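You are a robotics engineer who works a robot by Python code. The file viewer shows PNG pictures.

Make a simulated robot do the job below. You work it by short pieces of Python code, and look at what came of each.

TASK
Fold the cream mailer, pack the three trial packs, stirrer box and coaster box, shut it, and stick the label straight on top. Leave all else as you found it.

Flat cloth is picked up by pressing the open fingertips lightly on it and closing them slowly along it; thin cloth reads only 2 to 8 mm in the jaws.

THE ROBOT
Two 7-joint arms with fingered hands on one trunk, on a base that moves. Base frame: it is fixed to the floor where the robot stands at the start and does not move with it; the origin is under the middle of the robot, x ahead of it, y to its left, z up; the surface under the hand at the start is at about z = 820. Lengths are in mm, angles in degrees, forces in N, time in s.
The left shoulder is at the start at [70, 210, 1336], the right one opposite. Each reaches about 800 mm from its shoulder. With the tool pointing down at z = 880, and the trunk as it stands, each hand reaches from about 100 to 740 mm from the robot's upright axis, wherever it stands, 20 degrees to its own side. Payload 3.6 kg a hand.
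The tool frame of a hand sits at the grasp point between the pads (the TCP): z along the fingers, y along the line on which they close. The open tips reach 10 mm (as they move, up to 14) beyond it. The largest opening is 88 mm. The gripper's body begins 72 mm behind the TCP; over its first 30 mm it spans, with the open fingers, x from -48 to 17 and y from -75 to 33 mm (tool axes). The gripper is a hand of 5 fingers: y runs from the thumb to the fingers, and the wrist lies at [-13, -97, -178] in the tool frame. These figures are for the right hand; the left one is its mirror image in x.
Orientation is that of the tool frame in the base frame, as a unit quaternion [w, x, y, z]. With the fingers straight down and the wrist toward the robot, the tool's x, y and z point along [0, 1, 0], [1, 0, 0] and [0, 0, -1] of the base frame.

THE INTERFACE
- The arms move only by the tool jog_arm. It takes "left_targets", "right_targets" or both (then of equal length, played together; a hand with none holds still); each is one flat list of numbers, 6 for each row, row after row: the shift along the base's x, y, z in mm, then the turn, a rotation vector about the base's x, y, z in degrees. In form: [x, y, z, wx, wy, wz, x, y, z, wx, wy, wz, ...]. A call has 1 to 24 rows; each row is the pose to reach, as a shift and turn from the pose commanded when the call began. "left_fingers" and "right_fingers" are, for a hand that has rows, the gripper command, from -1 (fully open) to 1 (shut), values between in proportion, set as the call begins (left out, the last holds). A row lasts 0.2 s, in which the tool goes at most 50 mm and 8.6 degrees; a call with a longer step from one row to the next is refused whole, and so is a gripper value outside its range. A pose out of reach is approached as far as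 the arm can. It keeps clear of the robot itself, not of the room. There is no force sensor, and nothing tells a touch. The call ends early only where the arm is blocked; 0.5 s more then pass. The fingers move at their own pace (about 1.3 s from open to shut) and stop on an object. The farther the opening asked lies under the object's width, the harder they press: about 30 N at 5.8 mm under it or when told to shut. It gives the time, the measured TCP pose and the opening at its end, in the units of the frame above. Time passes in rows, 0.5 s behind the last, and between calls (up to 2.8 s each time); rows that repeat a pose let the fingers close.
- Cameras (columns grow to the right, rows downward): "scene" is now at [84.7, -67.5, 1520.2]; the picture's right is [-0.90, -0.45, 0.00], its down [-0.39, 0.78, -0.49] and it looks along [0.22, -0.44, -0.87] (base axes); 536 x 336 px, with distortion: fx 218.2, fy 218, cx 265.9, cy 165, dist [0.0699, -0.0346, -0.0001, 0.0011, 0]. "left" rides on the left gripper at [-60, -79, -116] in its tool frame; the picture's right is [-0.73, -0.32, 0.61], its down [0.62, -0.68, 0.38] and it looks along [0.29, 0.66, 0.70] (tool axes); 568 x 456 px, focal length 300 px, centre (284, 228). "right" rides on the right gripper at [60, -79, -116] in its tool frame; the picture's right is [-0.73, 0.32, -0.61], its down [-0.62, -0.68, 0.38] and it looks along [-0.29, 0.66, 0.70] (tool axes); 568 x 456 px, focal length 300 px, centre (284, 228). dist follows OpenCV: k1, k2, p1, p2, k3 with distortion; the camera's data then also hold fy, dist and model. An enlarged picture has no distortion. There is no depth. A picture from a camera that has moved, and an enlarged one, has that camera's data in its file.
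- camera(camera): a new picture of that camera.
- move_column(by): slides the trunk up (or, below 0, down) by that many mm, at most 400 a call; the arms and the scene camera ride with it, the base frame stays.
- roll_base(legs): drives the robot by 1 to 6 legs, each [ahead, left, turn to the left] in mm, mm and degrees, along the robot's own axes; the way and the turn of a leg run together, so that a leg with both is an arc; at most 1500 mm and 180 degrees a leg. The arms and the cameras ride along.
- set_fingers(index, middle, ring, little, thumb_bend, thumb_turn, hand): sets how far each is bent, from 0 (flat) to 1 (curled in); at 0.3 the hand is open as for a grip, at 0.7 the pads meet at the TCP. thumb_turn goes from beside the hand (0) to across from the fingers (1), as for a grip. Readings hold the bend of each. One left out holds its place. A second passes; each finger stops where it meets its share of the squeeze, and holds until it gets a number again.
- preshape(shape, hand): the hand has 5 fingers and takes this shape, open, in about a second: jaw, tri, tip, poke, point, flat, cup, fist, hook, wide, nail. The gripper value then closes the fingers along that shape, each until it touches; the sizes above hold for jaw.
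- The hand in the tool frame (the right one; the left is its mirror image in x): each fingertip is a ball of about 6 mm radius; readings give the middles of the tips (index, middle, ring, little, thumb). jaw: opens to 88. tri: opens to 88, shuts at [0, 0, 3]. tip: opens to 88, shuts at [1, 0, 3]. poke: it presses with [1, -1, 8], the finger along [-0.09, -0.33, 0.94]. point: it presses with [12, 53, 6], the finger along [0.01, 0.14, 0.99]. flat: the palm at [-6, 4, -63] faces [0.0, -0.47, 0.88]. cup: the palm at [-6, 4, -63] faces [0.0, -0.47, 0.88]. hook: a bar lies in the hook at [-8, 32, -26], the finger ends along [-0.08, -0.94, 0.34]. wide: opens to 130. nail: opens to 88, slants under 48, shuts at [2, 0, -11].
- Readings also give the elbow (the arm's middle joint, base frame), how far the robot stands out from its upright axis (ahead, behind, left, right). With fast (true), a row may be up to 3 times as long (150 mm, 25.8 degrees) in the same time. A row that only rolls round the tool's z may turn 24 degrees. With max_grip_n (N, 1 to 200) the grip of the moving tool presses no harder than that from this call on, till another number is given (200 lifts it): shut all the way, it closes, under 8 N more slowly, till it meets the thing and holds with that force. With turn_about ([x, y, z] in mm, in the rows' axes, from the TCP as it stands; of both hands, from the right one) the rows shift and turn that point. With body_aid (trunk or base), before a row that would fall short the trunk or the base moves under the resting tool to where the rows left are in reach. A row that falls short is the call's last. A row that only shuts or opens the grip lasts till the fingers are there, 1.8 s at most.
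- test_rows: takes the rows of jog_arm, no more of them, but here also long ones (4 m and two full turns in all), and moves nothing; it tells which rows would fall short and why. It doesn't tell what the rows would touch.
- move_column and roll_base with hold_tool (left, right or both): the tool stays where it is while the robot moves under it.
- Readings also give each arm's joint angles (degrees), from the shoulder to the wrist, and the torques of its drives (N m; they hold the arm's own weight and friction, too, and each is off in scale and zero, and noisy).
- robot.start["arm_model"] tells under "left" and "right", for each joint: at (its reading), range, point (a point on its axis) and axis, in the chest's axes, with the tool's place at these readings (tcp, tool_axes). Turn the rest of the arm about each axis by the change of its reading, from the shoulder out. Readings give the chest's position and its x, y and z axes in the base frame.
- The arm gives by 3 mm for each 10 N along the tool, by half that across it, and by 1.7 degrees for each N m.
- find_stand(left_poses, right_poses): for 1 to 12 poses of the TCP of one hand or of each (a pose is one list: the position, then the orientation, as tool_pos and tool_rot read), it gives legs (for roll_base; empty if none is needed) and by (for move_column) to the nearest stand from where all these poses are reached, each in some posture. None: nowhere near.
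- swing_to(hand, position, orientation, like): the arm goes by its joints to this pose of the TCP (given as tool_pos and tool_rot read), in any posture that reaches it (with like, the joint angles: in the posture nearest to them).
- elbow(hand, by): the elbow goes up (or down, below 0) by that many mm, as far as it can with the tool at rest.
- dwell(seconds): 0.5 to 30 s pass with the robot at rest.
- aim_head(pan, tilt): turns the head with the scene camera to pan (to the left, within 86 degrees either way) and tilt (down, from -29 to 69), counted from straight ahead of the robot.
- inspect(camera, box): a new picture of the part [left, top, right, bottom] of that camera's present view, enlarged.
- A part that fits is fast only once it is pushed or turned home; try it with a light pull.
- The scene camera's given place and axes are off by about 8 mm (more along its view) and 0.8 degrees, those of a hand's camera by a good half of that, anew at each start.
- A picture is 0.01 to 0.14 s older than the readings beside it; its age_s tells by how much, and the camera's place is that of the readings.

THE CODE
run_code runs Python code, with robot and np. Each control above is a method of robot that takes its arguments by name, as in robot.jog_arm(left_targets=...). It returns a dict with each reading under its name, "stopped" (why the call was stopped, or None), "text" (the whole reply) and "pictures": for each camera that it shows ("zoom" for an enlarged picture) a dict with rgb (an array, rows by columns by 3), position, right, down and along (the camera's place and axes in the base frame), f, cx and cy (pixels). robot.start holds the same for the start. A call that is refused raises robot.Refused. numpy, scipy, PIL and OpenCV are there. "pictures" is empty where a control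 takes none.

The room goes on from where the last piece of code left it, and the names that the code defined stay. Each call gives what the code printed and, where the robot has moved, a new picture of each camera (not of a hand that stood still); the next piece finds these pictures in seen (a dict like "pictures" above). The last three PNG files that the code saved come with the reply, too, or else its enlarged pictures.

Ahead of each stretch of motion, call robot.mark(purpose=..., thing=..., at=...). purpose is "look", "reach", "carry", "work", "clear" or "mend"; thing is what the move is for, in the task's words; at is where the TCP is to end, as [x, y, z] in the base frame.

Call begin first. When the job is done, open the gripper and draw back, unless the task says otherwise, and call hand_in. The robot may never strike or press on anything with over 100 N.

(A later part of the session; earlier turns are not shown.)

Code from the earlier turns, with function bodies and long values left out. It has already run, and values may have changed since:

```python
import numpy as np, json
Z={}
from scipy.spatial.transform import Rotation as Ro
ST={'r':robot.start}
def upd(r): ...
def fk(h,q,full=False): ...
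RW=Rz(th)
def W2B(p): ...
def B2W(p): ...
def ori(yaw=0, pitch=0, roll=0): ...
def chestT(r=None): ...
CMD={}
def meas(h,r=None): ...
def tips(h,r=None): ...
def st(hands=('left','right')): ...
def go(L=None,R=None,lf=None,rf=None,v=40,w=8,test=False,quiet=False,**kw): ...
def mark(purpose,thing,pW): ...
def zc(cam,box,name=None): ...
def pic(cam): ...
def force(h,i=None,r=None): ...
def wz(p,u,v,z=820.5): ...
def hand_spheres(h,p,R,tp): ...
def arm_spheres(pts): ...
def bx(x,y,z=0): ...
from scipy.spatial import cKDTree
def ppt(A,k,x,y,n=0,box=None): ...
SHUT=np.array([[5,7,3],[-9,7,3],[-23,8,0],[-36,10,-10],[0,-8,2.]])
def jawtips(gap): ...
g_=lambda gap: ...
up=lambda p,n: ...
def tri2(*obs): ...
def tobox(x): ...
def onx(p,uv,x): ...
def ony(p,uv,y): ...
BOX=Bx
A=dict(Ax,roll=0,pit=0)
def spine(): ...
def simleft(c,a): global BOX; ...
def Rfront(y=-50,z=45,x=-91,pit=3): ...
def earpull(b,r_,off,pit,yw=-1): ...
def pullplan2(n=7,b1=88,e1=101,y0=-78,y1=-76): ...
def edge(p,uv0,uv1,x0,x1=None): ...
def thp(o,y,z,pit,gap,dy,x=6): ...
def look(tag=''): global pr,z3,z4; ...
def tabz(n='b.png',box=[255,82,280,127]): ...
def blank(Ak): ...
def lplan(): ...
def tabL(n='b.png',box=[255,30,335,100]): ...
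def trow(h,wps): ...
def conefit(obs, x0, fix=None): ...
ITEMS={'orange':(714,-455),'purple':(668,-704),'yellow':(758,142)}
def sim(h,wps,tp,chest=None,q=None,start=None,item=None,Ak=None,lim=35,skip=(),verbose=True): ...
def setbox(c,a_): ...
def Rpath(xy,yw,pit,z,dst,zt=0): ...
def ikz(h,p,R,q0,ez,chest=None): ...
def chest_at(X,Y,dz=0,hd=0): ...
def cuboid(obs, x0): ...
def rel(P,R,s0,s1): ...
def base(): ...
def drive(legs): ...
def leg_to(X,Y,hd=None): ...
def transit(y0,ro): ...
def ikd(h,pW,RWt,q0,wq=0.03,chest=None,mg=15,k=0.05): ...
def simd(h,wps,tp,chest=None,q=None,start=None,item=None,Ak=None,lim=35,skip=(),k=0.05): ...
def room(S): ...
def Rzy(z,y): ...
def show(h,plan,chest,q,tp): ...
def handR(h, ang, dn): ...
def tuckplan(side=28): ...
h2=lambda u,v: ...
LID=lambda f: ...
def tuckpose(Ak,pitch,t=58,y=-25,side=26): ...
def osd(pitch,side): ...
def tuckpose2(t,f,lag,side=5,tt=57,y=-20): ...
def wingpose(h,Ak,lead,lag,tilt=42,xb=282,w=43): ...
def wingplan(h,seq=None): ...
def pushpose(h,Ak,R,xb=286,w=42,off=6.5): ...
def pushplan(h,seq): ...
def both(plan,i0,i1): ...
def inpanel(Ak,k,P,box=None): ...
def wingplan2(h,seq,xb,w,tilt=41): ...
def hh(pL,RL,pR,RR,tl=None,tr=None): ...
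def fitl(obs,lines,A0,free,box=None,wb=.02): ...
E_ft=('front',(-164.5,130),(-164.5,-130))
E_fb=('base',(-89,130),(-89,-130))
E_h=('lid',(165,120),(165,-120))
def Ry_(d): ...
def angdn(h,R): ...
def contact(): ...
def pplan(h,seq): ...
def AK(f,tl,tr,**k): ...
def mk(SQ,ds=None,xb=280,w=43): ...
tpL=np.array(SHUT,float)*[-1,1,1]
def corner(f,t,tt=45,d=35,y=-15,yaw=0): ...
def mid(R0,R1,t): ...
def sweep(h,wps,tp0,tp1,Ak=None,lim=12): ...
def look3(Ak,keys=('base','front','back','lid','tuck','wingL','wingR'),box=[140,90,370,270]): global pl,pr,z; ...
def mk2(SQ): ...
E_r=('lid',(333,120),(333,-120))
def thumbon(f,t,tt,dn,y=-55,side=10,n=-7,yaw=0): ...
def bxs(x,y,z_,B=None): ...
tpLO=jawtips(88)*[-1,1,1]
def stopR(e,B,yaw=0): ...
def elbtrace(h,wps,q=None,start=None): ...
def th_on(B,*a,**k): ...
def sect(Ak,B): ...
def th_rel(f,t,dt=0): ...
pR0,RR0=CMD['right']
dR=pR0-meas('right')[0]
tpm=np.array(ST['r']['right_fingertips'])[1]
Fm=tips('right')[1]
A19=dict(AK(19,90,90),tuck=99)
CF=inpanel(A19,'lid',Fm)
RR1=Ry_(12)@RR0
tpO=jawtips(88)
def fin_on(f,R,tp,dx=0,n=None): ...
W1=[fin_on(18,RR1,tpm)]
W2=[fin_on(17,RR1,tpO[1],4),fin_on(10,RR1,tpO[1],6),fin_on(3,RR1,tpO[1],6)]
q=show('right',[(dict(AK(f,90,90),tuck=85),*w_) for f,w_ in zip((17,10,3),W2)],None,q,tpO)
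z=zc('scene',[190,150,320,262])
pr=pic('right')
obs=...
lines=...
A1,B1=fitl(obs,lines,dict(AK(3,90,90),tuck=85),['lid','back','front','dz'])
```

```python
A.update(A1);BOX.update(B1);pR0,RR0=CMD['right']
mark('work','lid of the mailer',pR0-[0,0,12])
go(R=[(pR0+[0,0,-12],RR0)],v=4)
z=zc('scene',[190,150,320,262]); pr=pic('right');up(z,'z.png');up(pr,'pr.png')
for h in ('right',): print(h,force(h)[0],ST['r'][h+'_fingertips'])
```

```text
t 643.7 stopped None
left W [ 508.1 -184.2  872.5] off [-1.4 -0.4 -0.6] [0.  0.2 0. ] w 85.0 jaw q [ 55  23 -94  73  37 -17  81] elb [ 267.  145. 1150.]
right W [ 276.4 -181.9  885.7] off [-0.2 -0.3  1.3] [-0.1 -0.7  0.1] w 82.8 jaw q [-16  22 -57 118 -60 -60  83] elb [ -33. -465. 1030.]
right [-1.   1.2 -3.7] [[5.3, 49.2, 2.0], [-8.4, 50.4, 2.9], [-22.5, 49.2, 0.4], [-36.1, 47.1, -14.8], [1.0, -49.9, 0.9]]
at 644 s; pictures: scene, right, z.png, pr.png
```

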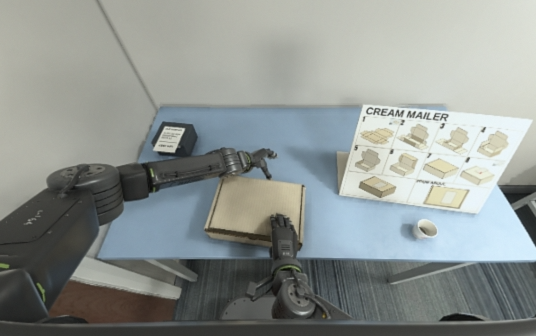

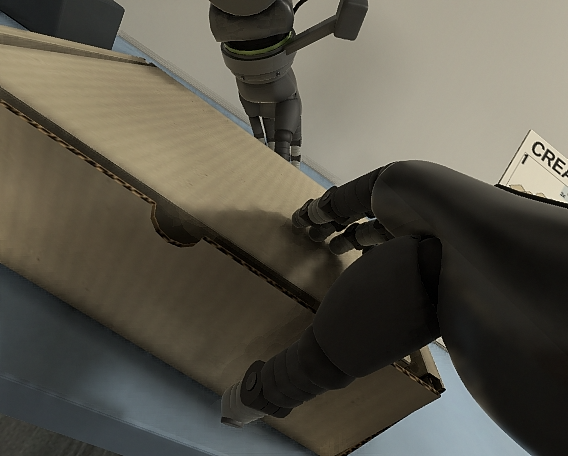

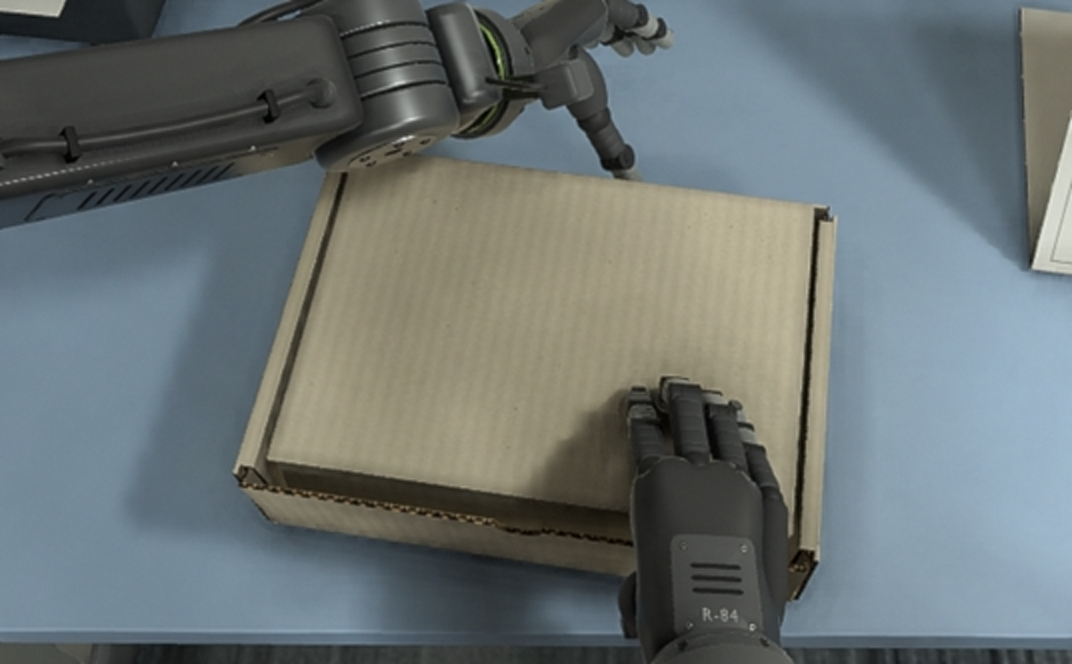

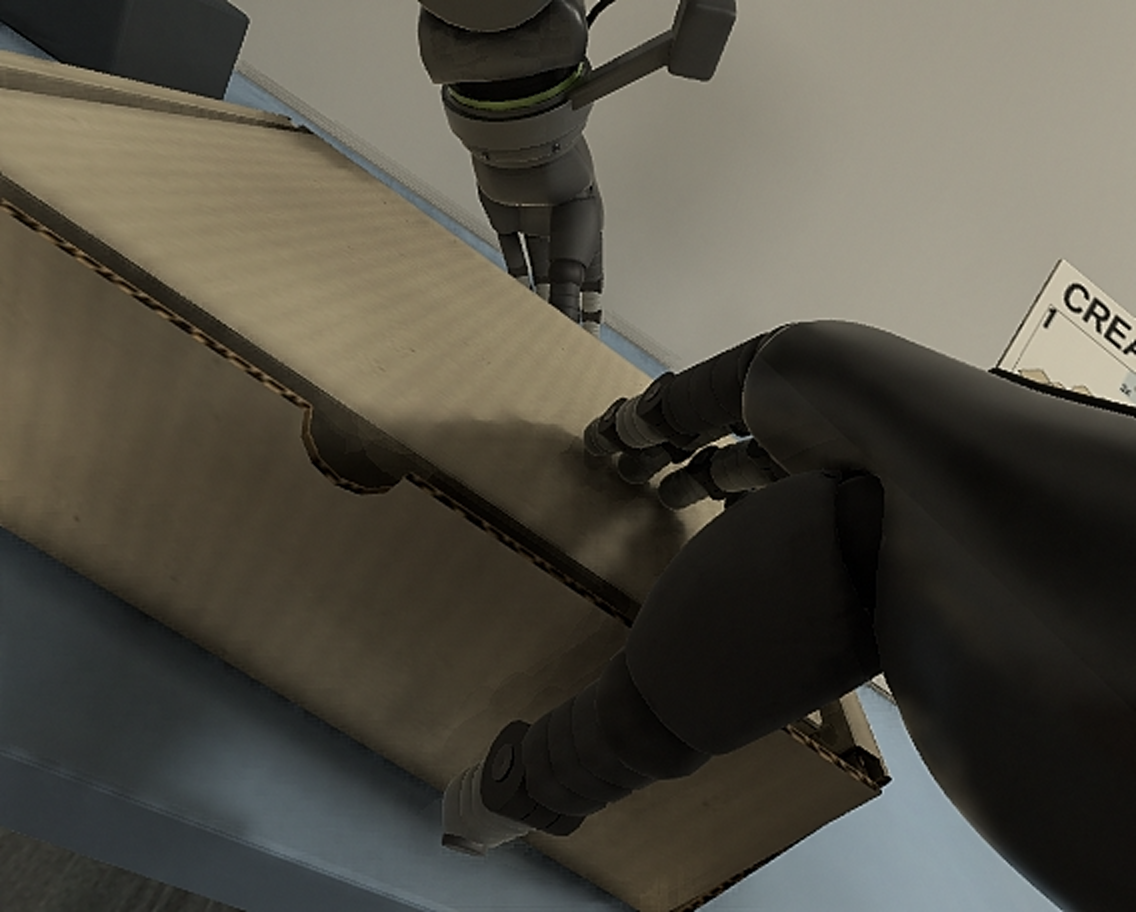

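```python
obs=[(z,'lid',(333,122),h2(267,459)),(z,'lid',(165,-122),h2(814,205)),(z,'front',(-164.5,130),h2(241,484)),(z,'base',(-89,131),h2(270,521)),(pr,'front',(-164.5,0),h2(358,442)),(pr,'front',(-164.5,-130),h2(880,790)),(z,'front',(-164.5,-130),h2(814,564)),(z,'base',(-89,-131),h2(798,599))]
lines=[(z,*E_h,h2(460,161)),(z,*E_h,h2(780,200)),(z,*E_fb,h2(330,530)),(z,*E_fb,h2(610,573)),(z,*E_ft,h2(330,497)),(z,*E_ft,h2(630,544)),(z,*E_r,h2(600,508)),
(pr,*E_r,h2(10,178)),(pr,*E_r,h2(635,601)),(pr,*E_ft,h2(10,208)),(pr,*E_ft,h2(625,621)),(pr,*E_fb,h2(10,530)),(pr,*E_fb,h2(625,905))]
A1,B1=fitl(obs,lines,dict(AK(-1,90,90),tuck=83),['lid','back','front','dz'])
sect(A1,B1);print([inpanel(A1,'lid',t,B1).round(1) for t in tips('right')[:4]])
zs=zc('scene',[338,100,535,235]);up(zs,'s.png')
```

```text
fit {'lid': 95.0, 'back': 86.8, 'front': 85.5, 'dz': 1.4} [ 355.2 -138.8] -7.8 res [2.1 1.2 0.5 3.3 1.4 0.7 2.6 3.8] [ 1.   1.4  0.8  0.1  0.4 -0.8 -1.4  0.3 -0.2 -0.6 -1.  -0.9 -2. ]
phi -1.7 ridge [-76.6   0.   72.4] tuck edge [-83.2   0.    0.7] wall top [-93.6  -0.   77.4] hinge [91.9  0.  77.5]
[array([283.6, -45.1,  -9.1]), array([280.4, -58.3,  -6.5]), array([280.6, -72.6,  -6. ]), array([286.5, -89.1, -16.7])]
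at 644 s; pictures: s.png
```

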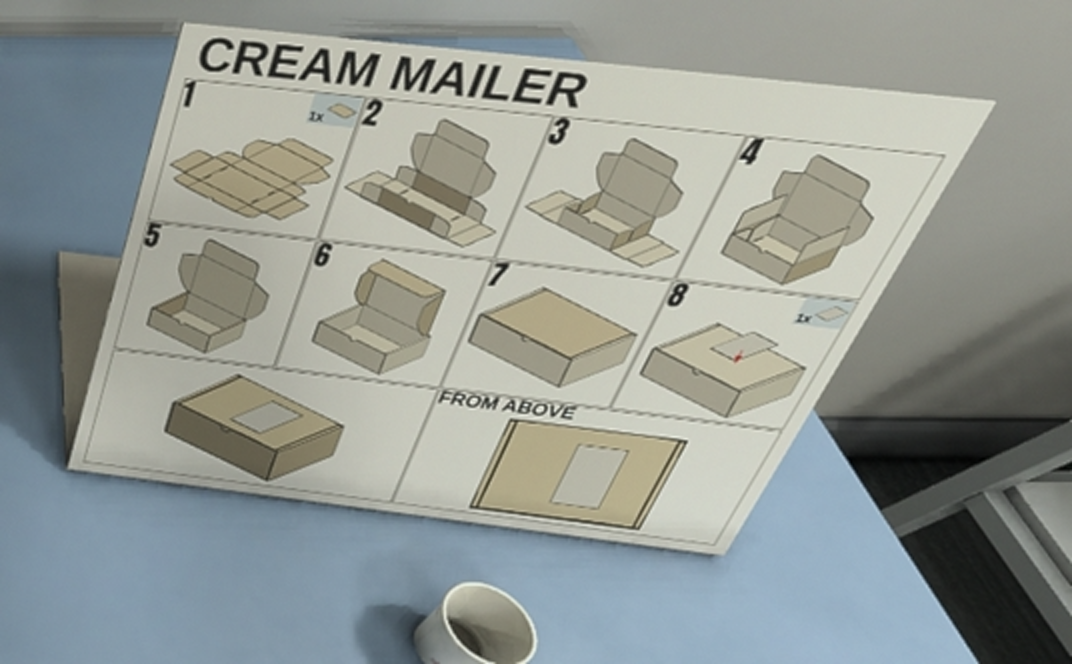

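```python
A.update(A1);BOX.update(B1);A['tuck']=83
print(list(Z));up(Z['dispC2'],'a.png');up(Z['aboveS'],'b.png')
zd=zc('scene',[145,112,205,167]);up(zd,'c.png')
```

```text
['blank', 'sheet', 'goods', 's1', 's2', 's3', 'r1', 'r2', 'r3', 'l1', 'l2', 'l3', 're1', 're2', 'le1', 't1', 't2', 't3', 'sheet2', 'sheet3', 'lab', 'above', 'st34', 'st23', 'blank3', 'blank4', 'lt4', 'rt4a', 'rt4b', 'srt', 'rl', 'b5', 'b6', 'b7', 'b8', 'b9', 'nails', 'b10', 'door', 'rflat', 'b11', 'purple', 'sideF', 'sideB', 'sideR', 'tabF', 'spF', 'slotL', 'slotL2', 'tabL', 'spine1', 'tab0', 'disp2', 'orange2', 'coaster', 'coastR', 'coastS', 'aboveS', 'coastS2', 'goodsD', 'goodsR', 'boxD', 'orR', 'boxD2', 'purpD', 'yelD', 'dispC', 'dispL', 'dispC2', 'boxC2', 'boxE', 'boxER']
at 644 s; pictures: a.png, b.png, c.png
```

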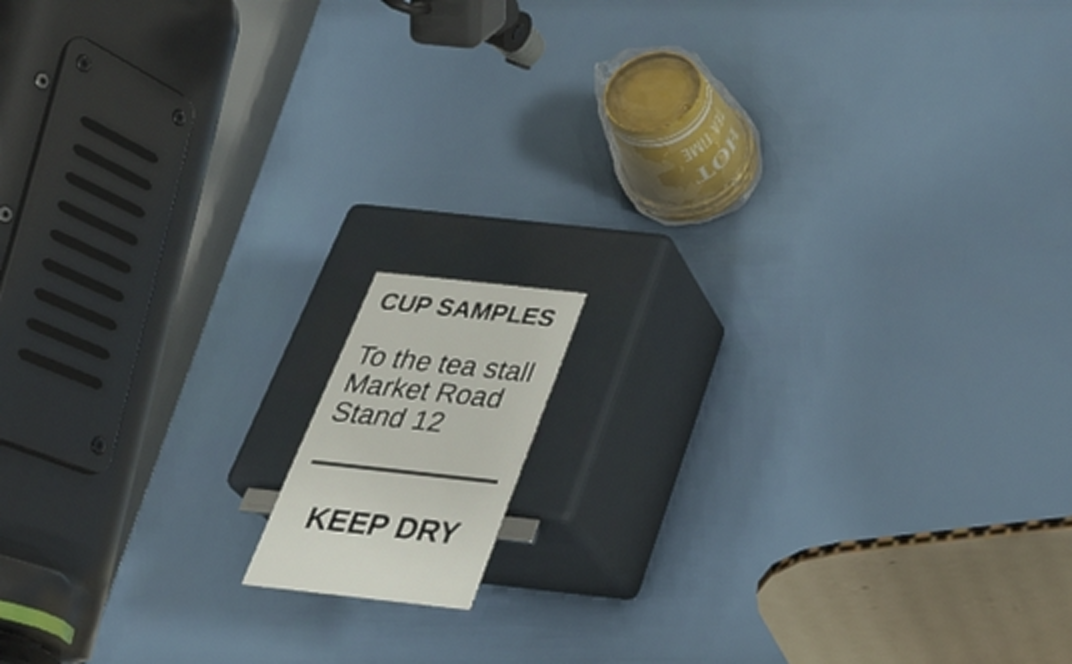

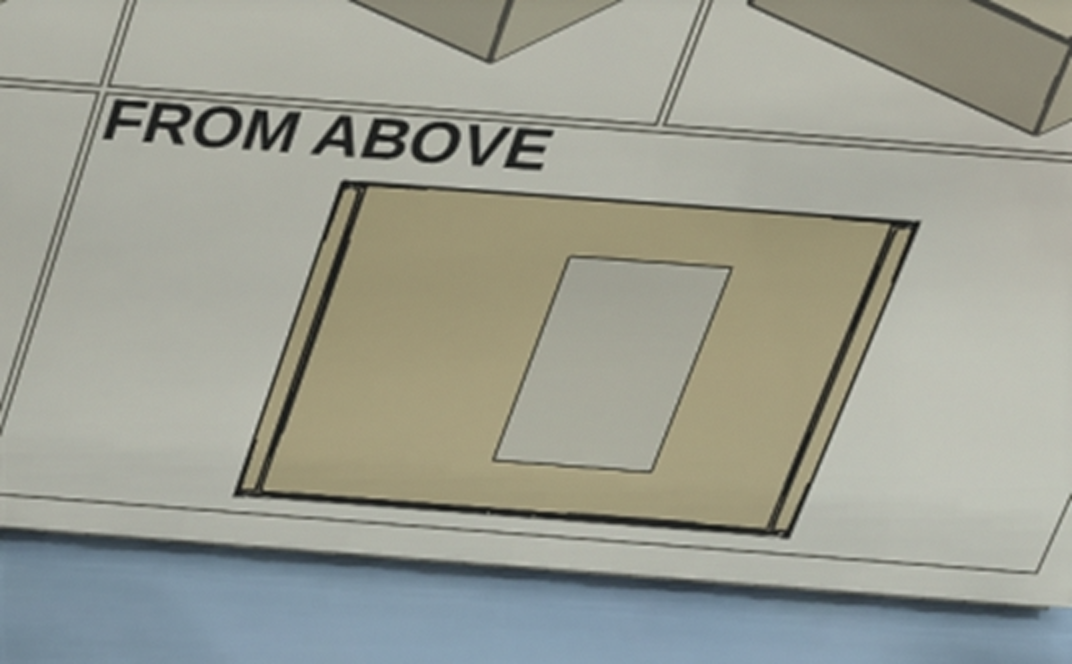

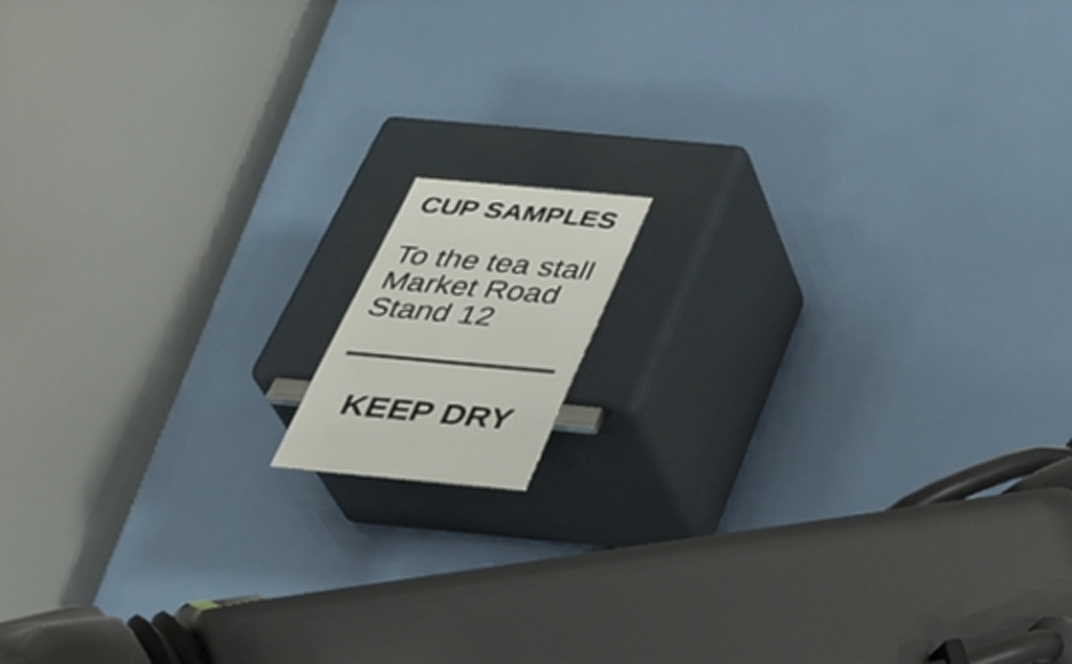

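```python
LC=np.array([wz(zd,*h2(*uv),895) for uv in ((415,178),(653,198),(527,491),(271,466))]);print(LC,[np.linalg.norm(LC[i]-LC[(i+1)%4]).round(1) for i in range(4)])
print('bar',wz(zd,*h2(598,428),894),wz(zd,*h2(268,401),894))
ax=(LC[0]+LC[1]-LC[2]-LC[3])/2;yawL=np.degrees(np.arctan2(ax[1],ax[0]));ax/=np.linalg.norm(ax);print(yawL)
Rg=ori(yawL,61);pg=(LC[2]+LC[3])/2+ax*12
tpLg=jawtips(36)*[-1,1,1]
ppre=pg-Rg[:,2]*70+[0,0,8]
for q0 in ([10,10,10,60,-20,40,33],[10,17,0,60,-20,40,33]):
    qpre=show('left',[(A,ppre,Rg)],None,q0,tpLg);show('left',[(A,pg,Rg)],None,qpre,tpLg)
# placing
for pit,yw in ((62,0),(50,0),(66,0)):
    Rp=ori(BOX['a']+yw,pit);pp=bx(-45,-19.5,77+17)
    show('left',[(A,pp,Rp)],None,[-20,0,-40,110,-80,-40,100],tpL);show('left',[(A,pp,Rp)],None,[-20,0,-40,110,70,40,-50],tpL)
```

```text
[[676.6 218.5 895. ]
 [668.5 142.4 895. ]
 [554.3 154.2 895. ]
 [562.9 230.2 895. ]] [np.float64(76.5), np.float64(114.8), np.float64(76.5), np.float64(114.3)]
bar [578.2 139.5 894. ] [587.8 238.8 894. ]
-5.8872701169487085
[510. 197. 937.] [ -4  21   8  78 -21  27  41] e0 wr [309. 231. 938.] elb [  40.  161. 1029.] {'wall': 45, 'label': 55, 'handle': 54} {}
[571. 191. 895.] [ 14  17   6  50 -22  39  35] e0 wr [370. 224. 896.] elb [ 128.  142. 1038.] {'table': 30, 'wall': 51, 'disp': 15, 'label': 11} {}
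[510. 197. 937.] [ -4  22   6  78 -17  27  39] e0 wr [309. 231. 938.] elb [  39.  166. 1031.] {'wall': 45, 'label': 55, 'handle': 51} {}
[571. 191. 895.] [ 14  18   3  50 -19  38  33] e0 wr [370. 224. 896.] elb [ 127.  146. 1039.] {'table': 30, 'wall': 51, 'disp': 15, 'label': 11} {}
[ 308. -152.  916.] [ -15   18  -57   97 -116  -56  116] e0 wr [ 109. -112.  914.] elb [ -30.  122. 1022.] {} {'front': (1, 'th_p'), 'lid': (-1, 'th_p'), 'tuck': (2, 'th_p')}
[ 308. -152.  916.] [-22  12 -46  97  52  48 -57] e0 wr [ 109. -112.  914.] elb [ -67.   93. 1027.] {} {'front': (1, 'th_p'), 'lid': (-1, 'th_p'), 'tuck': (2, 'th_p')}
[ 308. -152.  916.] [ -22   15  -49  107 -102  -43   99] e0 wr [ 113. -113.  956.] elb [ -64.  109. 1029.] {} {'front': (9, 'th_p'), 'lid': (4, 'th_p'), 'tuck': (6, 'th_p')}
[ 308. -152.  916.] [-30   7 -37 107  64  31 -74] e0 wr [ 113. -113.  956.] elb [-104.   65. 1039.] {} {'front': (9, 'th_p'), 'lid': (4, 'th_p'), 'tuck': (6, 'th_p')}
[ 308. -152.  916.] [ -13   18  -59   93 -119  -61  120] e0 wr [ 110. -112.  900.] elb [ -20.  121. 1020.] {} {'front': (-2, 'th_p'), 'lid': (-2, 'th_p'), 'tuck': (0, 'th_p')}
[ 308. -152.  916.] [-20  13 -48  93  49  53 -53] e0 wr [ 110. -112.  900.] elb [ -56.   95. 1024.] {} {'front': (-2, 'th_p'), 'lid': (-2, 'th_p'), 'tuck': (0, 'th_p')}
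at 644 s; pictures: none, as the robot has not moved
```

```python
def fkW(h,q):
    c,C=chestT();P,Q,pts,_=fk(h,q,True);return B2W(c+C@P),RW.T@C@Q,np.array([B2W(c+C@x) for x in pts])
def jsim(h,q0,q1,tp,n=10):
    PA=cKDTree(blank(A))
    for t in np.linspace(0,1,n+1):
        p,R,pts=fkW(h,np.array(q0)*(1-t)+np.array(q1)*t);S=np.r_[hand_spheres(h,p,R,tp),arm_spheres(pts),[[*pts[3],64]]]
        d=room(S);d['box']=round(float((PA.query(S[:,:3])[0]-S[:,3]-1.5).min()));print(round(t,1),p.round(),pts[3].round(),{k:v for k,v in d.items() if v<70})
pl0,Rl0=CMD['left'];plift=pl0+[15,25,85]
q1=simd('left',[(plift,Rl0)],tpLO,skip=tuple(ITEMS),lim=45)
ppre=pg-Rg[:,2]*75+[0,0,25];qpre,_,_=ikd('left',ppre,Rg,[-4,20,8,80,-21,27,41]);print(ppre,qpre.round())
jsim('left',q1,qpre,tpLg)
print(elbtrace('left',[(plift,Rl0),(np.array([520,0,1000.]),mid(Rl0,Rg,.6)),(ppre,Rg)]).tolist())
```

```text
0 [ 525. -159.  958.] [ 67  31 -97  85  48 -22  79] e0 elb [ 283.  186. 1203.] {'h:box': 11}
[505.28620958 197.6974729  956.36072152] [ -6.  22.   8.  83. -21.  24.  43.]
0.0 [ 525. -159.  958.] [ 283.  186. 1203.] {}
0.1 [ 534. -185.  984.] [ 271.  182. 1176.] {}
0.2 [ 547. -194. 1010.] [ 256.  178. 1149.] {}
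0.3 [ 562. -185. 1031.] [ 238.  175. 1125.] {}
0.4 [ 576. -160. 1045.] [ 216.  172. 1102.] {}
0.5 [ 588. -120. 1050.] [ 191.  171. 1082.] {}
0.6 [ 594.  -68. 1045.] [ 163.  170. 1065.] {}
0.7 [ 590.   -8. 1031.] [ 133.  169. 1051.] {'handle': 58}
0.8 [ 575.   59. 1009.] [ 100.  169. 1040.] {'handle': 52}
0.9 [547. 128. 983.] [  65.  169. 1034.] {'label': 64, 'handle': 51}
1.0 [505. 198. 956.] [  29.  169. 1032.] {'wall': 45, 'label': 67, 'handle': 46}
[[274, 158, 1160, 100, 186, 0], [278, 168, 1174, 90, 191, 0], [281, 178, 1189, 80, 198, 0], [283, 186, 1203, 72, 205, 0], [264, 207, 1190, 51, 176, 0], [245, 225, 1179, 33, 151, 0], [226, 239, 1171, 19, 129, 0], [208, 252, 1164, 6, 109, 0], [189, 262, 1159, -4, 92, 0], [172, 272, 1155, -14, 78, 0], [155, 279, 1151, -21, 67, 0], [141, 285, 1150, -27, 60, 0], [128, 290, 1148, -32, 56, 0], [117, 294, 1148, -36, 53, 0], [108, 297, 1149, -39, 53, 0], [102, 300, 1150, -42, 51, 0], [99, 302, 1152, -44, 48, 0], [97, 303, 1153, -45, 44, 0], [96, 303, 1152, -45, 38, 0], [96, 302, 1150, -44, 33, 0]]
at 644 s; pictures: none, as the robot has not moved
```

```python
Rpr=ori(BOX['a']+58,8);ppr=bx(42,-19.5,77+9);pwait=bx(40,-115,77+80);pR0,RR0=CMD['right'];tpS=np.array(SHUT,float)
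WR=[(pR0+[0,0,60],RR0,25),(pR0+[35,-35,95],mid(RR0,Rpr,.4)),(pwait,Rpr)]
q=simd('right',WR,tpO,skip=tuple(ITEMS),lim=60)
q=simd('right',[(ppr+[0,0,30],Rpr),(ppr,Rpr),(bx(-40,-19.5,86),Rpr)],tpS,skip=tuple(ITEMS),lim=60,q=q,start=WR[-1])
Rp=ori(BOX['a'],61);pp=bx(-45,-19.5,77+17);print(hh(pp,Rp,ppr,Rpr,tpL,tpS),hh(pp,Rp,pwait,Rpr,tpL,tpS))
go(R=WR,L=[(plift,Rl0)],v=30,test=True)
```

```text
0 [ 277. -182.  944.] [-17  22 -57 129 -54 -66  71] e0 elb [ -31. -464. 1031.] {'h:table': 56, 'h:box': 16}
1 [ 312. -217.  979.] [ -1  39 -52 140 -17 -65  53] e0 elb [  52. -547. 1065.] {'h:box': 30}
2 [ 379. -258.  979.] [ 30  54 -58 125  42 -48  15] e0 elb [ 151. -604. 1152.] {'h:box': 54}
0 [ 394. -164.  938.] [ 30  34 -62 113  30 -52  18] e0 elb [ 185. -520. 1093.] {'h:box': 29}
1 [ 394. -164.  908.] [ 28  33 -63 109  28 -48  17] e0 elb [ 177. -516. 1085.] {'h:box': -1}
2 [ 313. -153.  908.] [ 18  35 -64 121  14 -54  25] e0 elb [ 131. -523. 1067.] {'h:box': 0}
(42, 'ix_p', 'cam') (111, 'ix_d', 'ix_t')
11 rows: every row is in reach
left fingertips at the last pose, as now bent (base frame): [[482.0, -354.0, 958.0], [489.0, -344.0, 949.0], [495.0, -333.0, 942.0], [503.0, -314.0, 948.0], [398.0, -301.0, 956.0]]
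right fingertips at the last pose, as now bent (base frame): [[311.0, -341.0, 985.0], [319.0, -352.0, 984.0], [326.0, -365.0, 987.0], [328.0, -378.0, 1001.0], [229.0, -395.0, 971.0]]
at 644 s; pictures: scene
```

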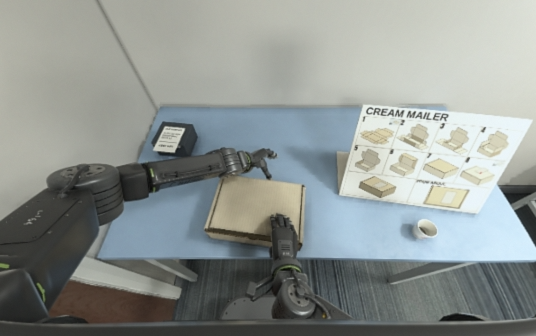

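```python
mark('clear','lid of the mailer',pwait)
go(R=WR,L=[(plift,Rl0,25)],lf=g_(36),v=30)
def quatB(R):
    x,y,z_,w=Ro.from_matrix(RW@R).as_quat();return [float(w),float(x),float(y),float(z_)]
print(quatB(meas('left')[1]),ST['r']['left_tool_rot'])
z=zc('scene',[190,150,320,262]);up(z,'z.png')
```

```text
t 647.2 stopped None
left W [ 523.8 -160.2  957.4] off [-0.8 -1.5 -0.7] [ 0.3  0.1 -0. ] w 37.5 jaw q [ 66  32 -96  87  47 -23  78] elb [ 278.  186. 1201.]
right W [ 379.5 -260.6  978. ] off [ 0.3 -2.5 -1.3] [0.2 0.  0.1] w 82.3 jaw q [ 29  54 -57 126  42 -48  15] elb [ 150. -606. 1148.]
[0.15498171323669344, 0.8189033751022706, 0.4849427801277183, -0.2649687355337017] [0.155, 0.819, 0.485, -0.265]
at 647 s; pictures: scene, right, left, z.png
```

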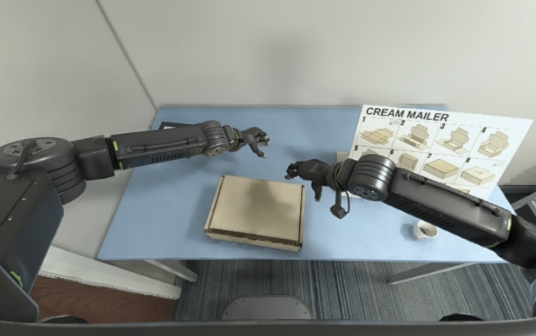

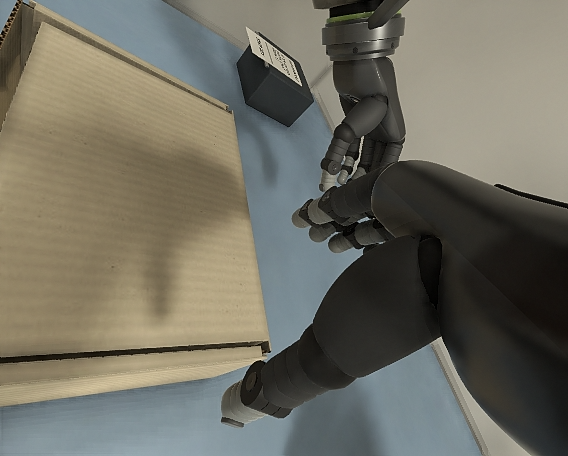

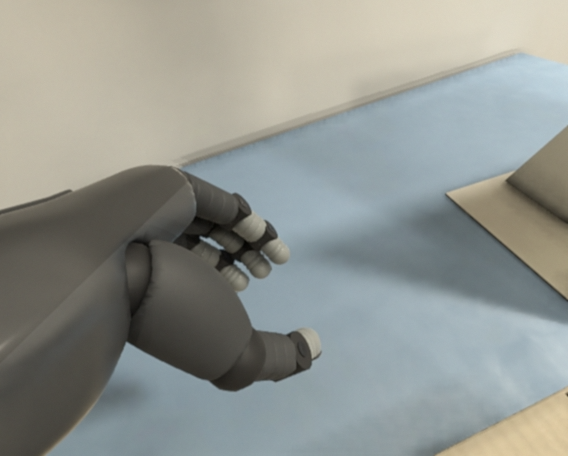

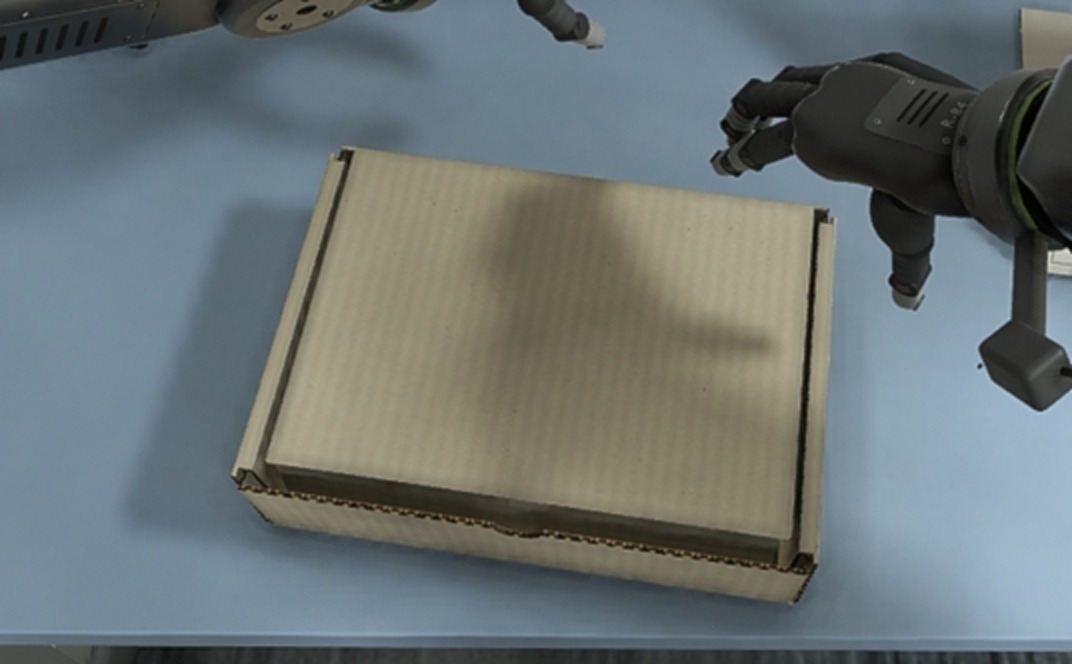

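```python
Z['shut']=z;Z['shutR']=pic('right')
LIDC=np.array([wz(z,*h2(*uv),zz_) for uv,zz_ in (((352,148),901.3),((814,208),901.3),((793,540),896.5),((266,461),896.5))]);print(LIDC,[tobox(x).round(1) for x in LIDC])
jsim('left',ST['r']['left_joint angles'],qpre,tpLg,5)
mark('reach','label',ppre)
r=upd(robot.swing_to(hand='left',position=[float(x) for x in W2B(ppre)],orientation=quatB(Rg),like=[float(x) for x in qpre]))
CMD['left']=(ppre,Rg);st()
pl=pic('left');up(pl,'pl.png');zd=zc('scene',[130,105,215,185]);up(zd,'z.png')
```

```text
[[ 463.2  -28.2  901.3]
 [ 428.1 -273.1  901.3]
 [ 260.  -250.   896.5]
 [ 294.6   -6.3  896.5]] [array([ 92. , 124.3,  79. ]), array([  90.5, -123.1,   79. ]), array([ -79.2, -123.1,   74.2]), array([-78. , 123. ,  74.2])]
0.0 [ 522. -159.  958.] [ 281.  189. 1199.] {'wall': 69, 'box': 68}
0.2 [ 547. -190. 1010.] [ 254.  180. 1146.] {}
0.4 [ 578. -155. 1045.] [ 214.  174. 1100.] {}
0.6 [ 595.  -64. 1044.] [ 162.  171. 1064.] {'handle': 69}
0.8 [ 576.   61. 1008.] [ 100.  170. 1040.] {'handle': 51}
1.0 [506. 198. 955.] [  30.  169. 1031.] {'wall': 45, 'label': 65, 'handle': 46}
t 650.0 stopped None
left W [506.6 197.8 956. ] off [ 1.3  0.1 -0.4] [ 0. -0. -0.] w 37.5 jaw q [ -6  23   7  83 -18  24  42] elb [  29.  171. 1039.]
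right W [ 379.1 -259.8  976.8] off [-0.1 -1.7 -2.5] [0.  0.  0.1] w 82.3 jaw q [ 29  54 -57 126  42 -48  15] elb [ 150. -603. 1147.]
at 650 s; pictures: scene, left, pl.png, z.png
```

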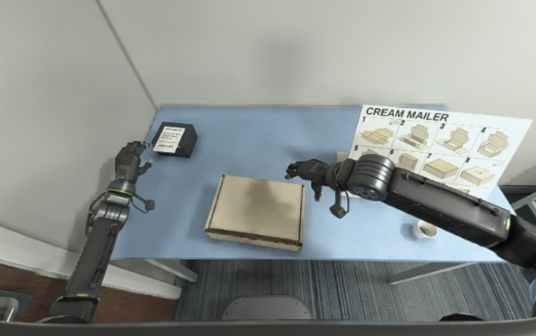

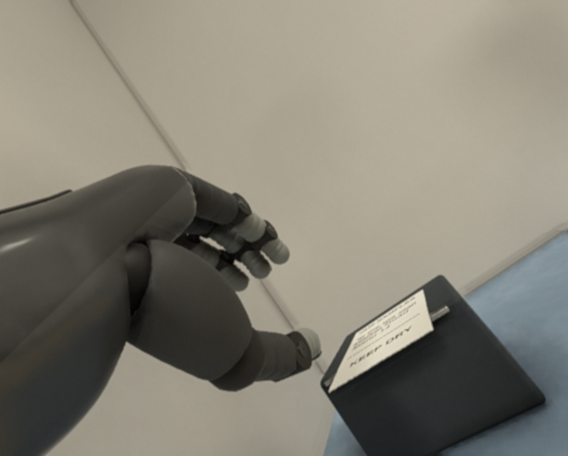

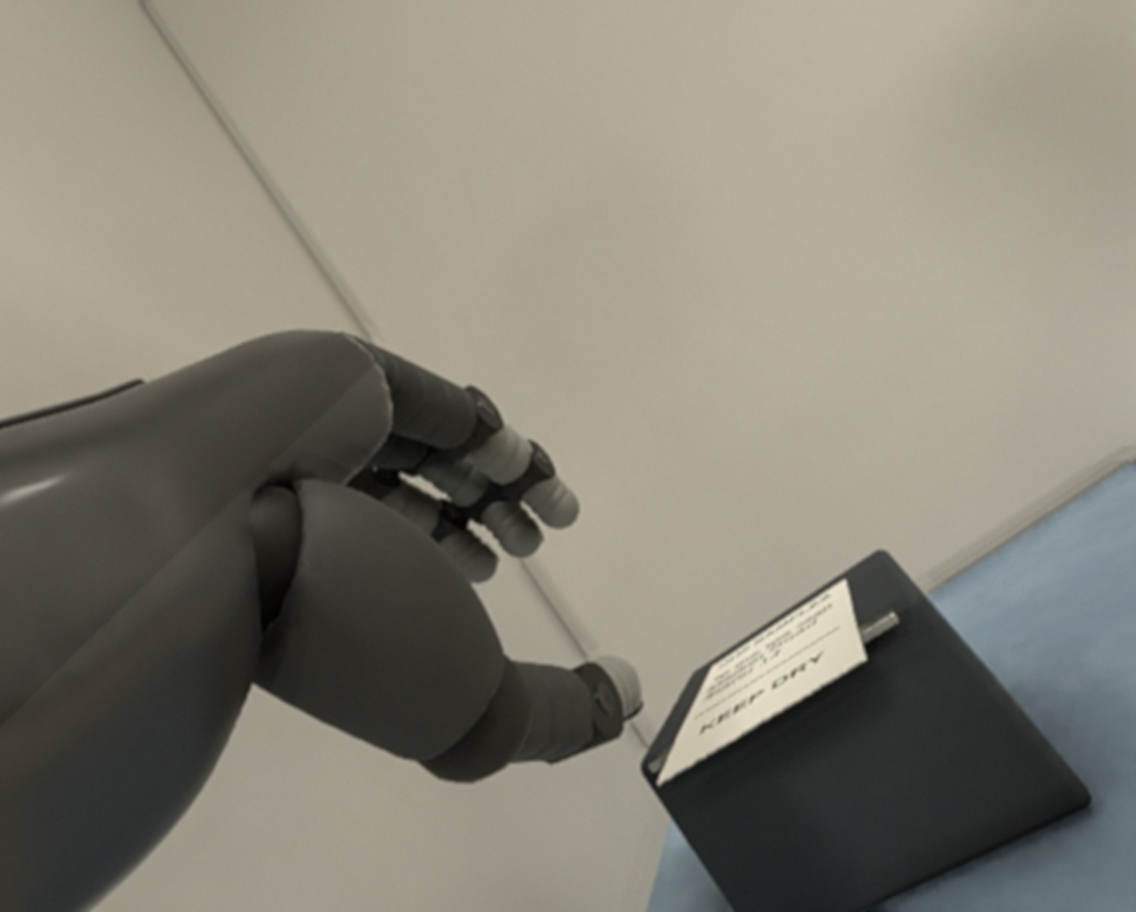

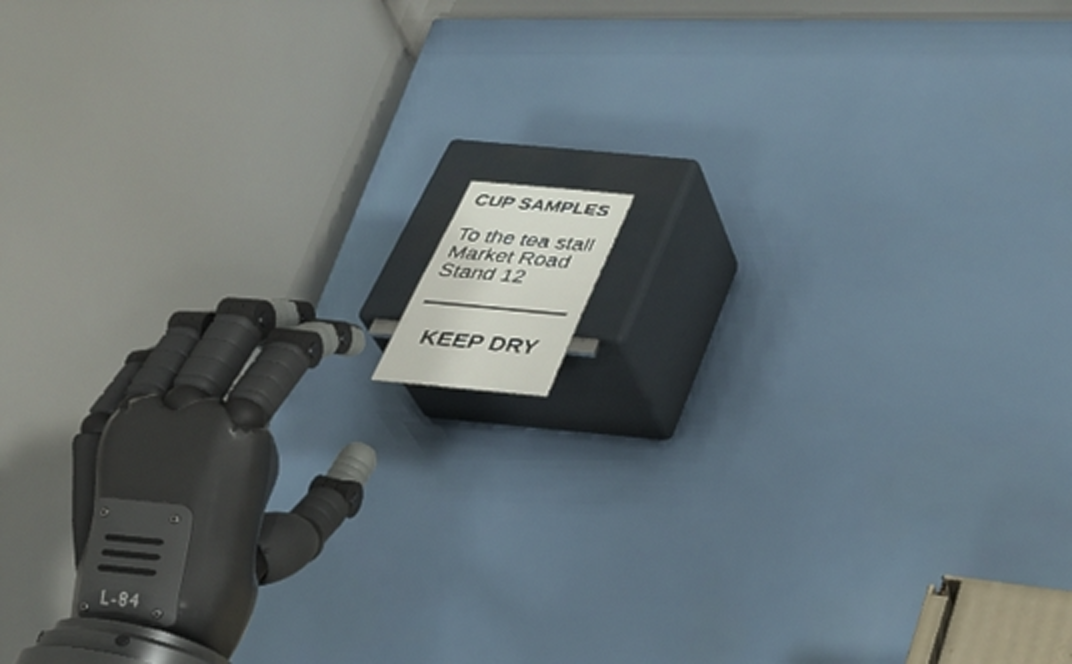

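```python
zl=zc('left',[310,265,470,405]);up(zl,'a.png')
S_=((471,181),(634,195),(548,396),(372,378));L_=((708,662),(846,579),(866,659),(657,785))
LC2=[]
for a_,b_ in zip(S_,L_):
    x,e=tri2((zd,h2(*a_)),(pl,h2(*b_)));LC2.append(x);print(x.round(1),round(e,1))
LC2=np.array(LC2);print([np.linalg.norm(LC2[i]-LC2[(i+1)%4]).round(1) for i in range(4)])
x,e=tri2((zd,h2(596,353)),(pl,h2(898,618)));print('bar',x.round(1),e)
# check of hand-eye on my own thumb tip
print(tips('left')[4].round(1),tri2((zd,h2(358,460)),(pl,h2(615,682))))
print(tips('left')[0].round(1),tri2((zd,h2(349,338)),(pl,h2(556,505))))
```

```text
[675.6 218.7 896.8] 0.9
[669.8 143.1 893.8] 0.2
[556.4 155.5 892.9] 0.0
[565.6 232.3 892.8] 0.2
[np.float64(75.9), np.float64(114.1), np.float64(77.3), np.float64(111.0)]
bar [580.4 140.8 891.3] 0.44744031080927965
[495.9 198.7 933.2] (array([494.90436435, 198.70574734, 933.197445  ]), np.float64(0.6535931424934326))
[520.  190.8 976. ] (array([519.9568291 , 192.273887  , 975.88716794]), np.float64(0.42022886655387837))
at 650 s; pictures: a.png
```

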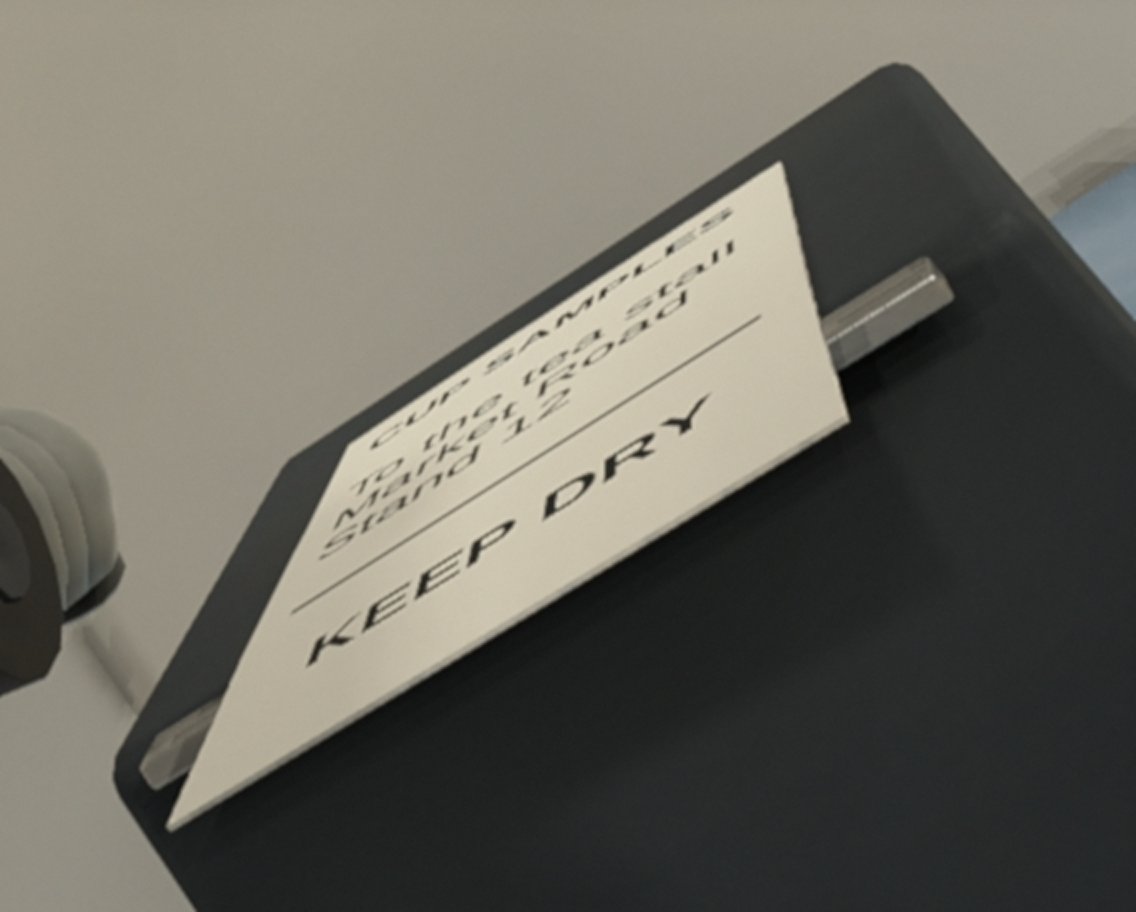

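```python
yawL=-6.2;ax=np.array([np.cos(np.radians(yawL)),np.sin(np.radians(yawL)),0]);ay=np.array([-ax[1],ax[0],0])
E0=(LC2[2]+LC2[3])/2;E0[2]=893.3;Rg=ori(yawL,62);pg=E0+ax*14+ay*8-Rg[:,2]*3;print(pg)
WL=[(pg-ax*34+[0,0,12],Rg),(pg-ax*14+[0,0,1],Rg,14),(pg,Rg,8)]
simd('left',WL,tpLg,skip=tuple(ITEMS),lim=45)
mark('reach','label',pg)
go(L=WL,v=25)
pl=pic('left');up(pl,'pl.png');zd=zc('scene',[130,105,215,185]);up(zd,'z.png')
print([np.array([(t-E0)@ax,(t-E0)@ay,(t-E0)[2]]).round(1) for t in tips('left')])
```

```text
[573.11326775 200.60602924 894.70841469]
0 [539. 204. 907.] [  6  20   6  60 -19  37  36] e0 elb [  89.  157. 1032.] {'h:table': 38, 'h:wall': 37, 'h:disp': 44, 'h:label': 24}
1 [559. 202. 896.] [ 12  19   5  50 -19  40  34] e0 elb [ 119.  151. 1038.] {'h:table': 27, 'h:wall': 39, 'h:disp': 22, 'h:label': 12}
2 [573. 201. 895.] [ 16  18   4  45 -20  42  34] e0 elb [ 138.  149. 1044.] {'h:table': 26, 'h:wall': 41, 'h:disp': 15, 'h:label': 11}
t 651.8 stopped None
left W [573.3 200.2 893. ] off [ 0.1 -0.4 -1.7] [ 0.   0.1 -0. ] w 37.5 jaw q [ 16  18   4  45 -19  42  33] elb [ 138.  147. 1046.]
right W [ 379.  -259.9  976.8] off [-0.1 -1.7 -2.5] [0.  0.  0.1] w 82.3 jaw q [ 29  54 -57 126  42 -48  15] elb [ 150. -603. 1147.]
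[array([25.4,  2. , 19.9]), array([25.2, 16.5, 19.6]), array([23.3, 30.2, 21.8]), array([15. , 43.2, 26.8]), array([  1.2,   7.4, -23.2])]
at 652 s; pictures: scene, left, pl.png, z.png
```

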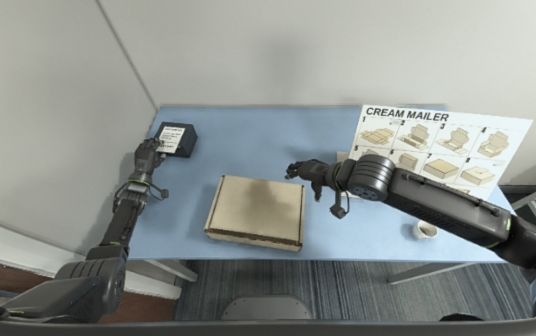

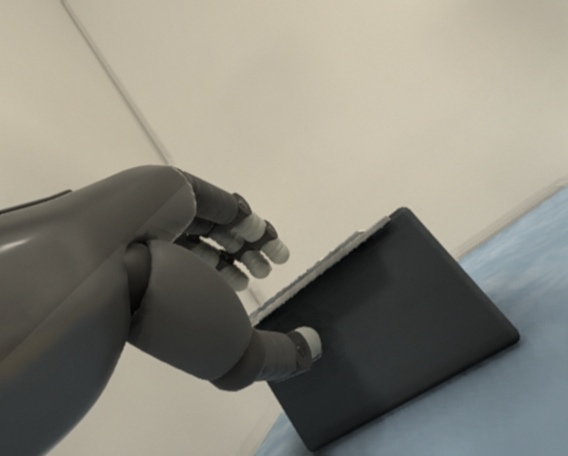

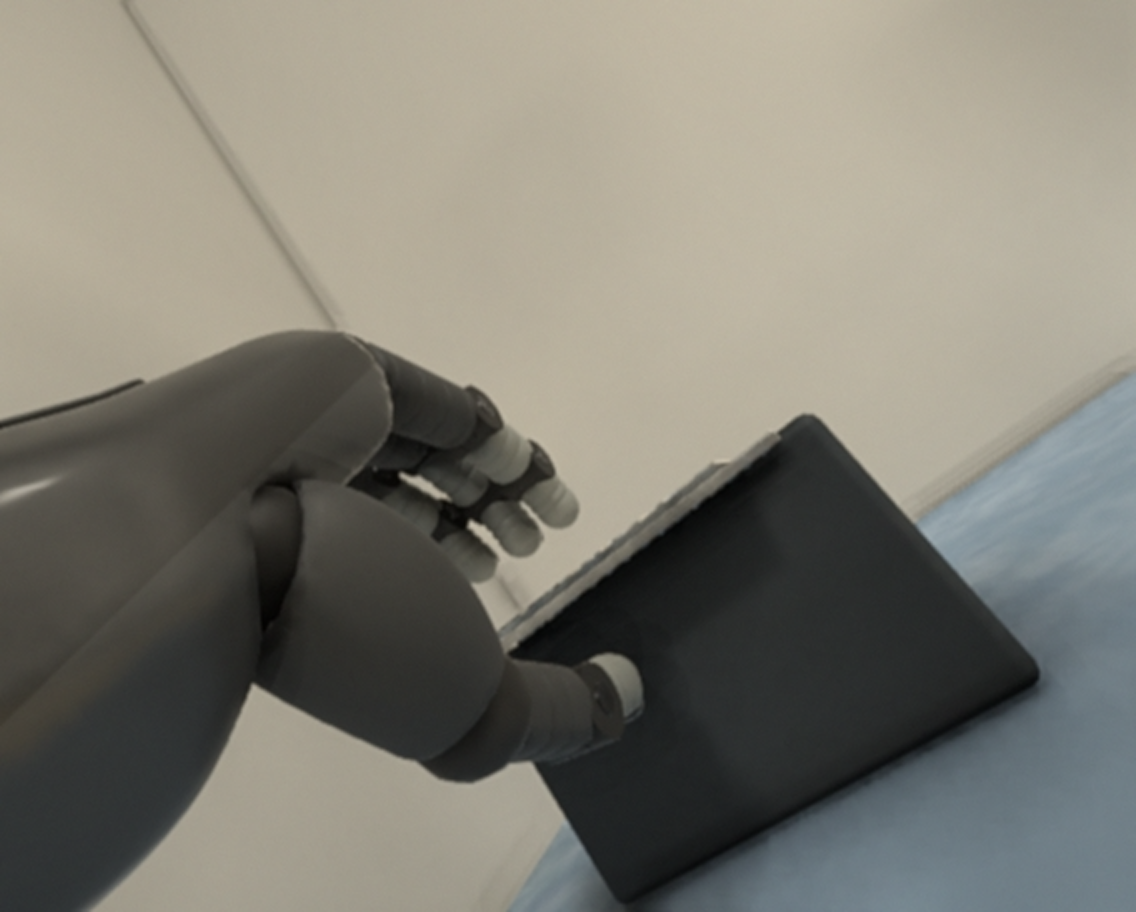

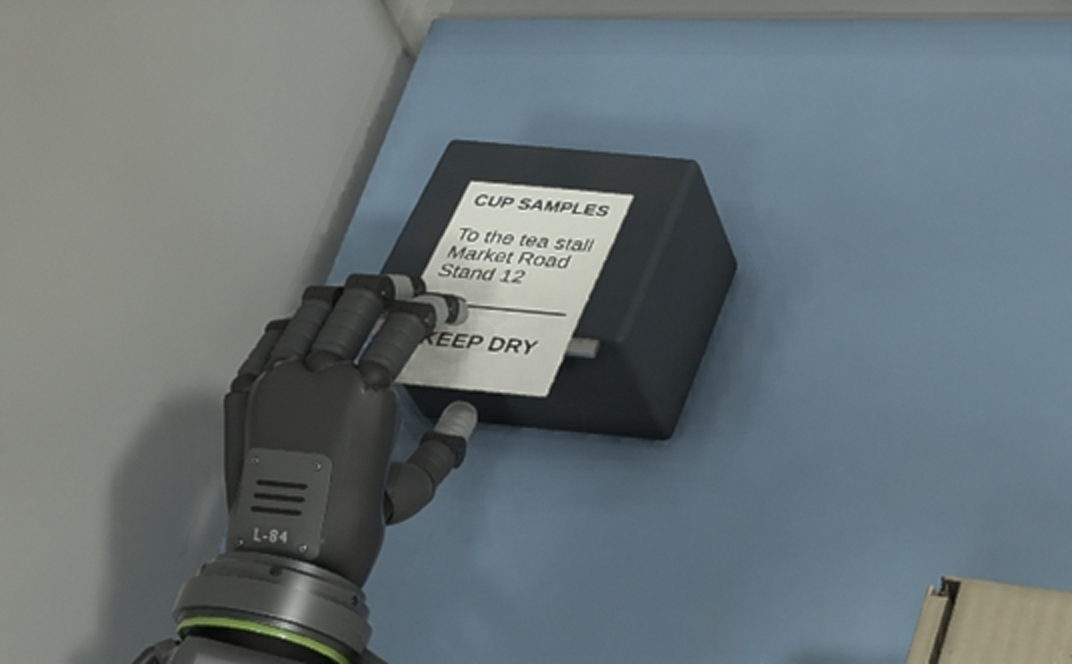

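```python
mark('reach','label',pg)
pg2=pg+ax*1.5+[0,0,1.5]
go(L=[(pg2,Rg)]*5,lf=1,max_grip_n=15)
pl=pic('left');up(pl,'pl.png');zd=zc('scene',[130,105,215,185]);up(zd,'z.png')
print([np.array([(t-E0)@ax,(t-E0)@ay,(t-E0)[2]]).round(1) for t in tips('left')],ST['r']['left_fingertips'],force('left')[0])
```

```text
t 653.4 stopped None
left W [574.7 201.6 896.5] off [0.1 1.2 0.3] [0.1 0.2 0.2] w 4.4 jaw q [ 16  19   4  46 -19  42  34] elb [ 136.  145. 1046.]
right W [ 378.8 -259.9  977. ] off [-0.3 -1.8 -2.3] [0.  0.  0.1] w 82.3 jaw q [ 29  54 -57 126  42 -48  15] elb [ 150. -603. 1147.]
[array([19.5,  4.5,  6.8]), array([19.2, 17.8,  8.2]), array([14.2, 32.1,  6.2]), array([ 6.1, 44.7, 13.2]), array([ 9.6,  8.7, -6.3])] [[-4.7, 6.4, 4.2], [8.6, 7.4, 3.3], [22.9, 3.3, -0.1], [35.6, 5.6, -10.5], [-0.5, -9.9, 1.7]] [ 3.4 -1.1 -1.9]
at 653 s; pictures: scene, left, pl.png, z.png
```

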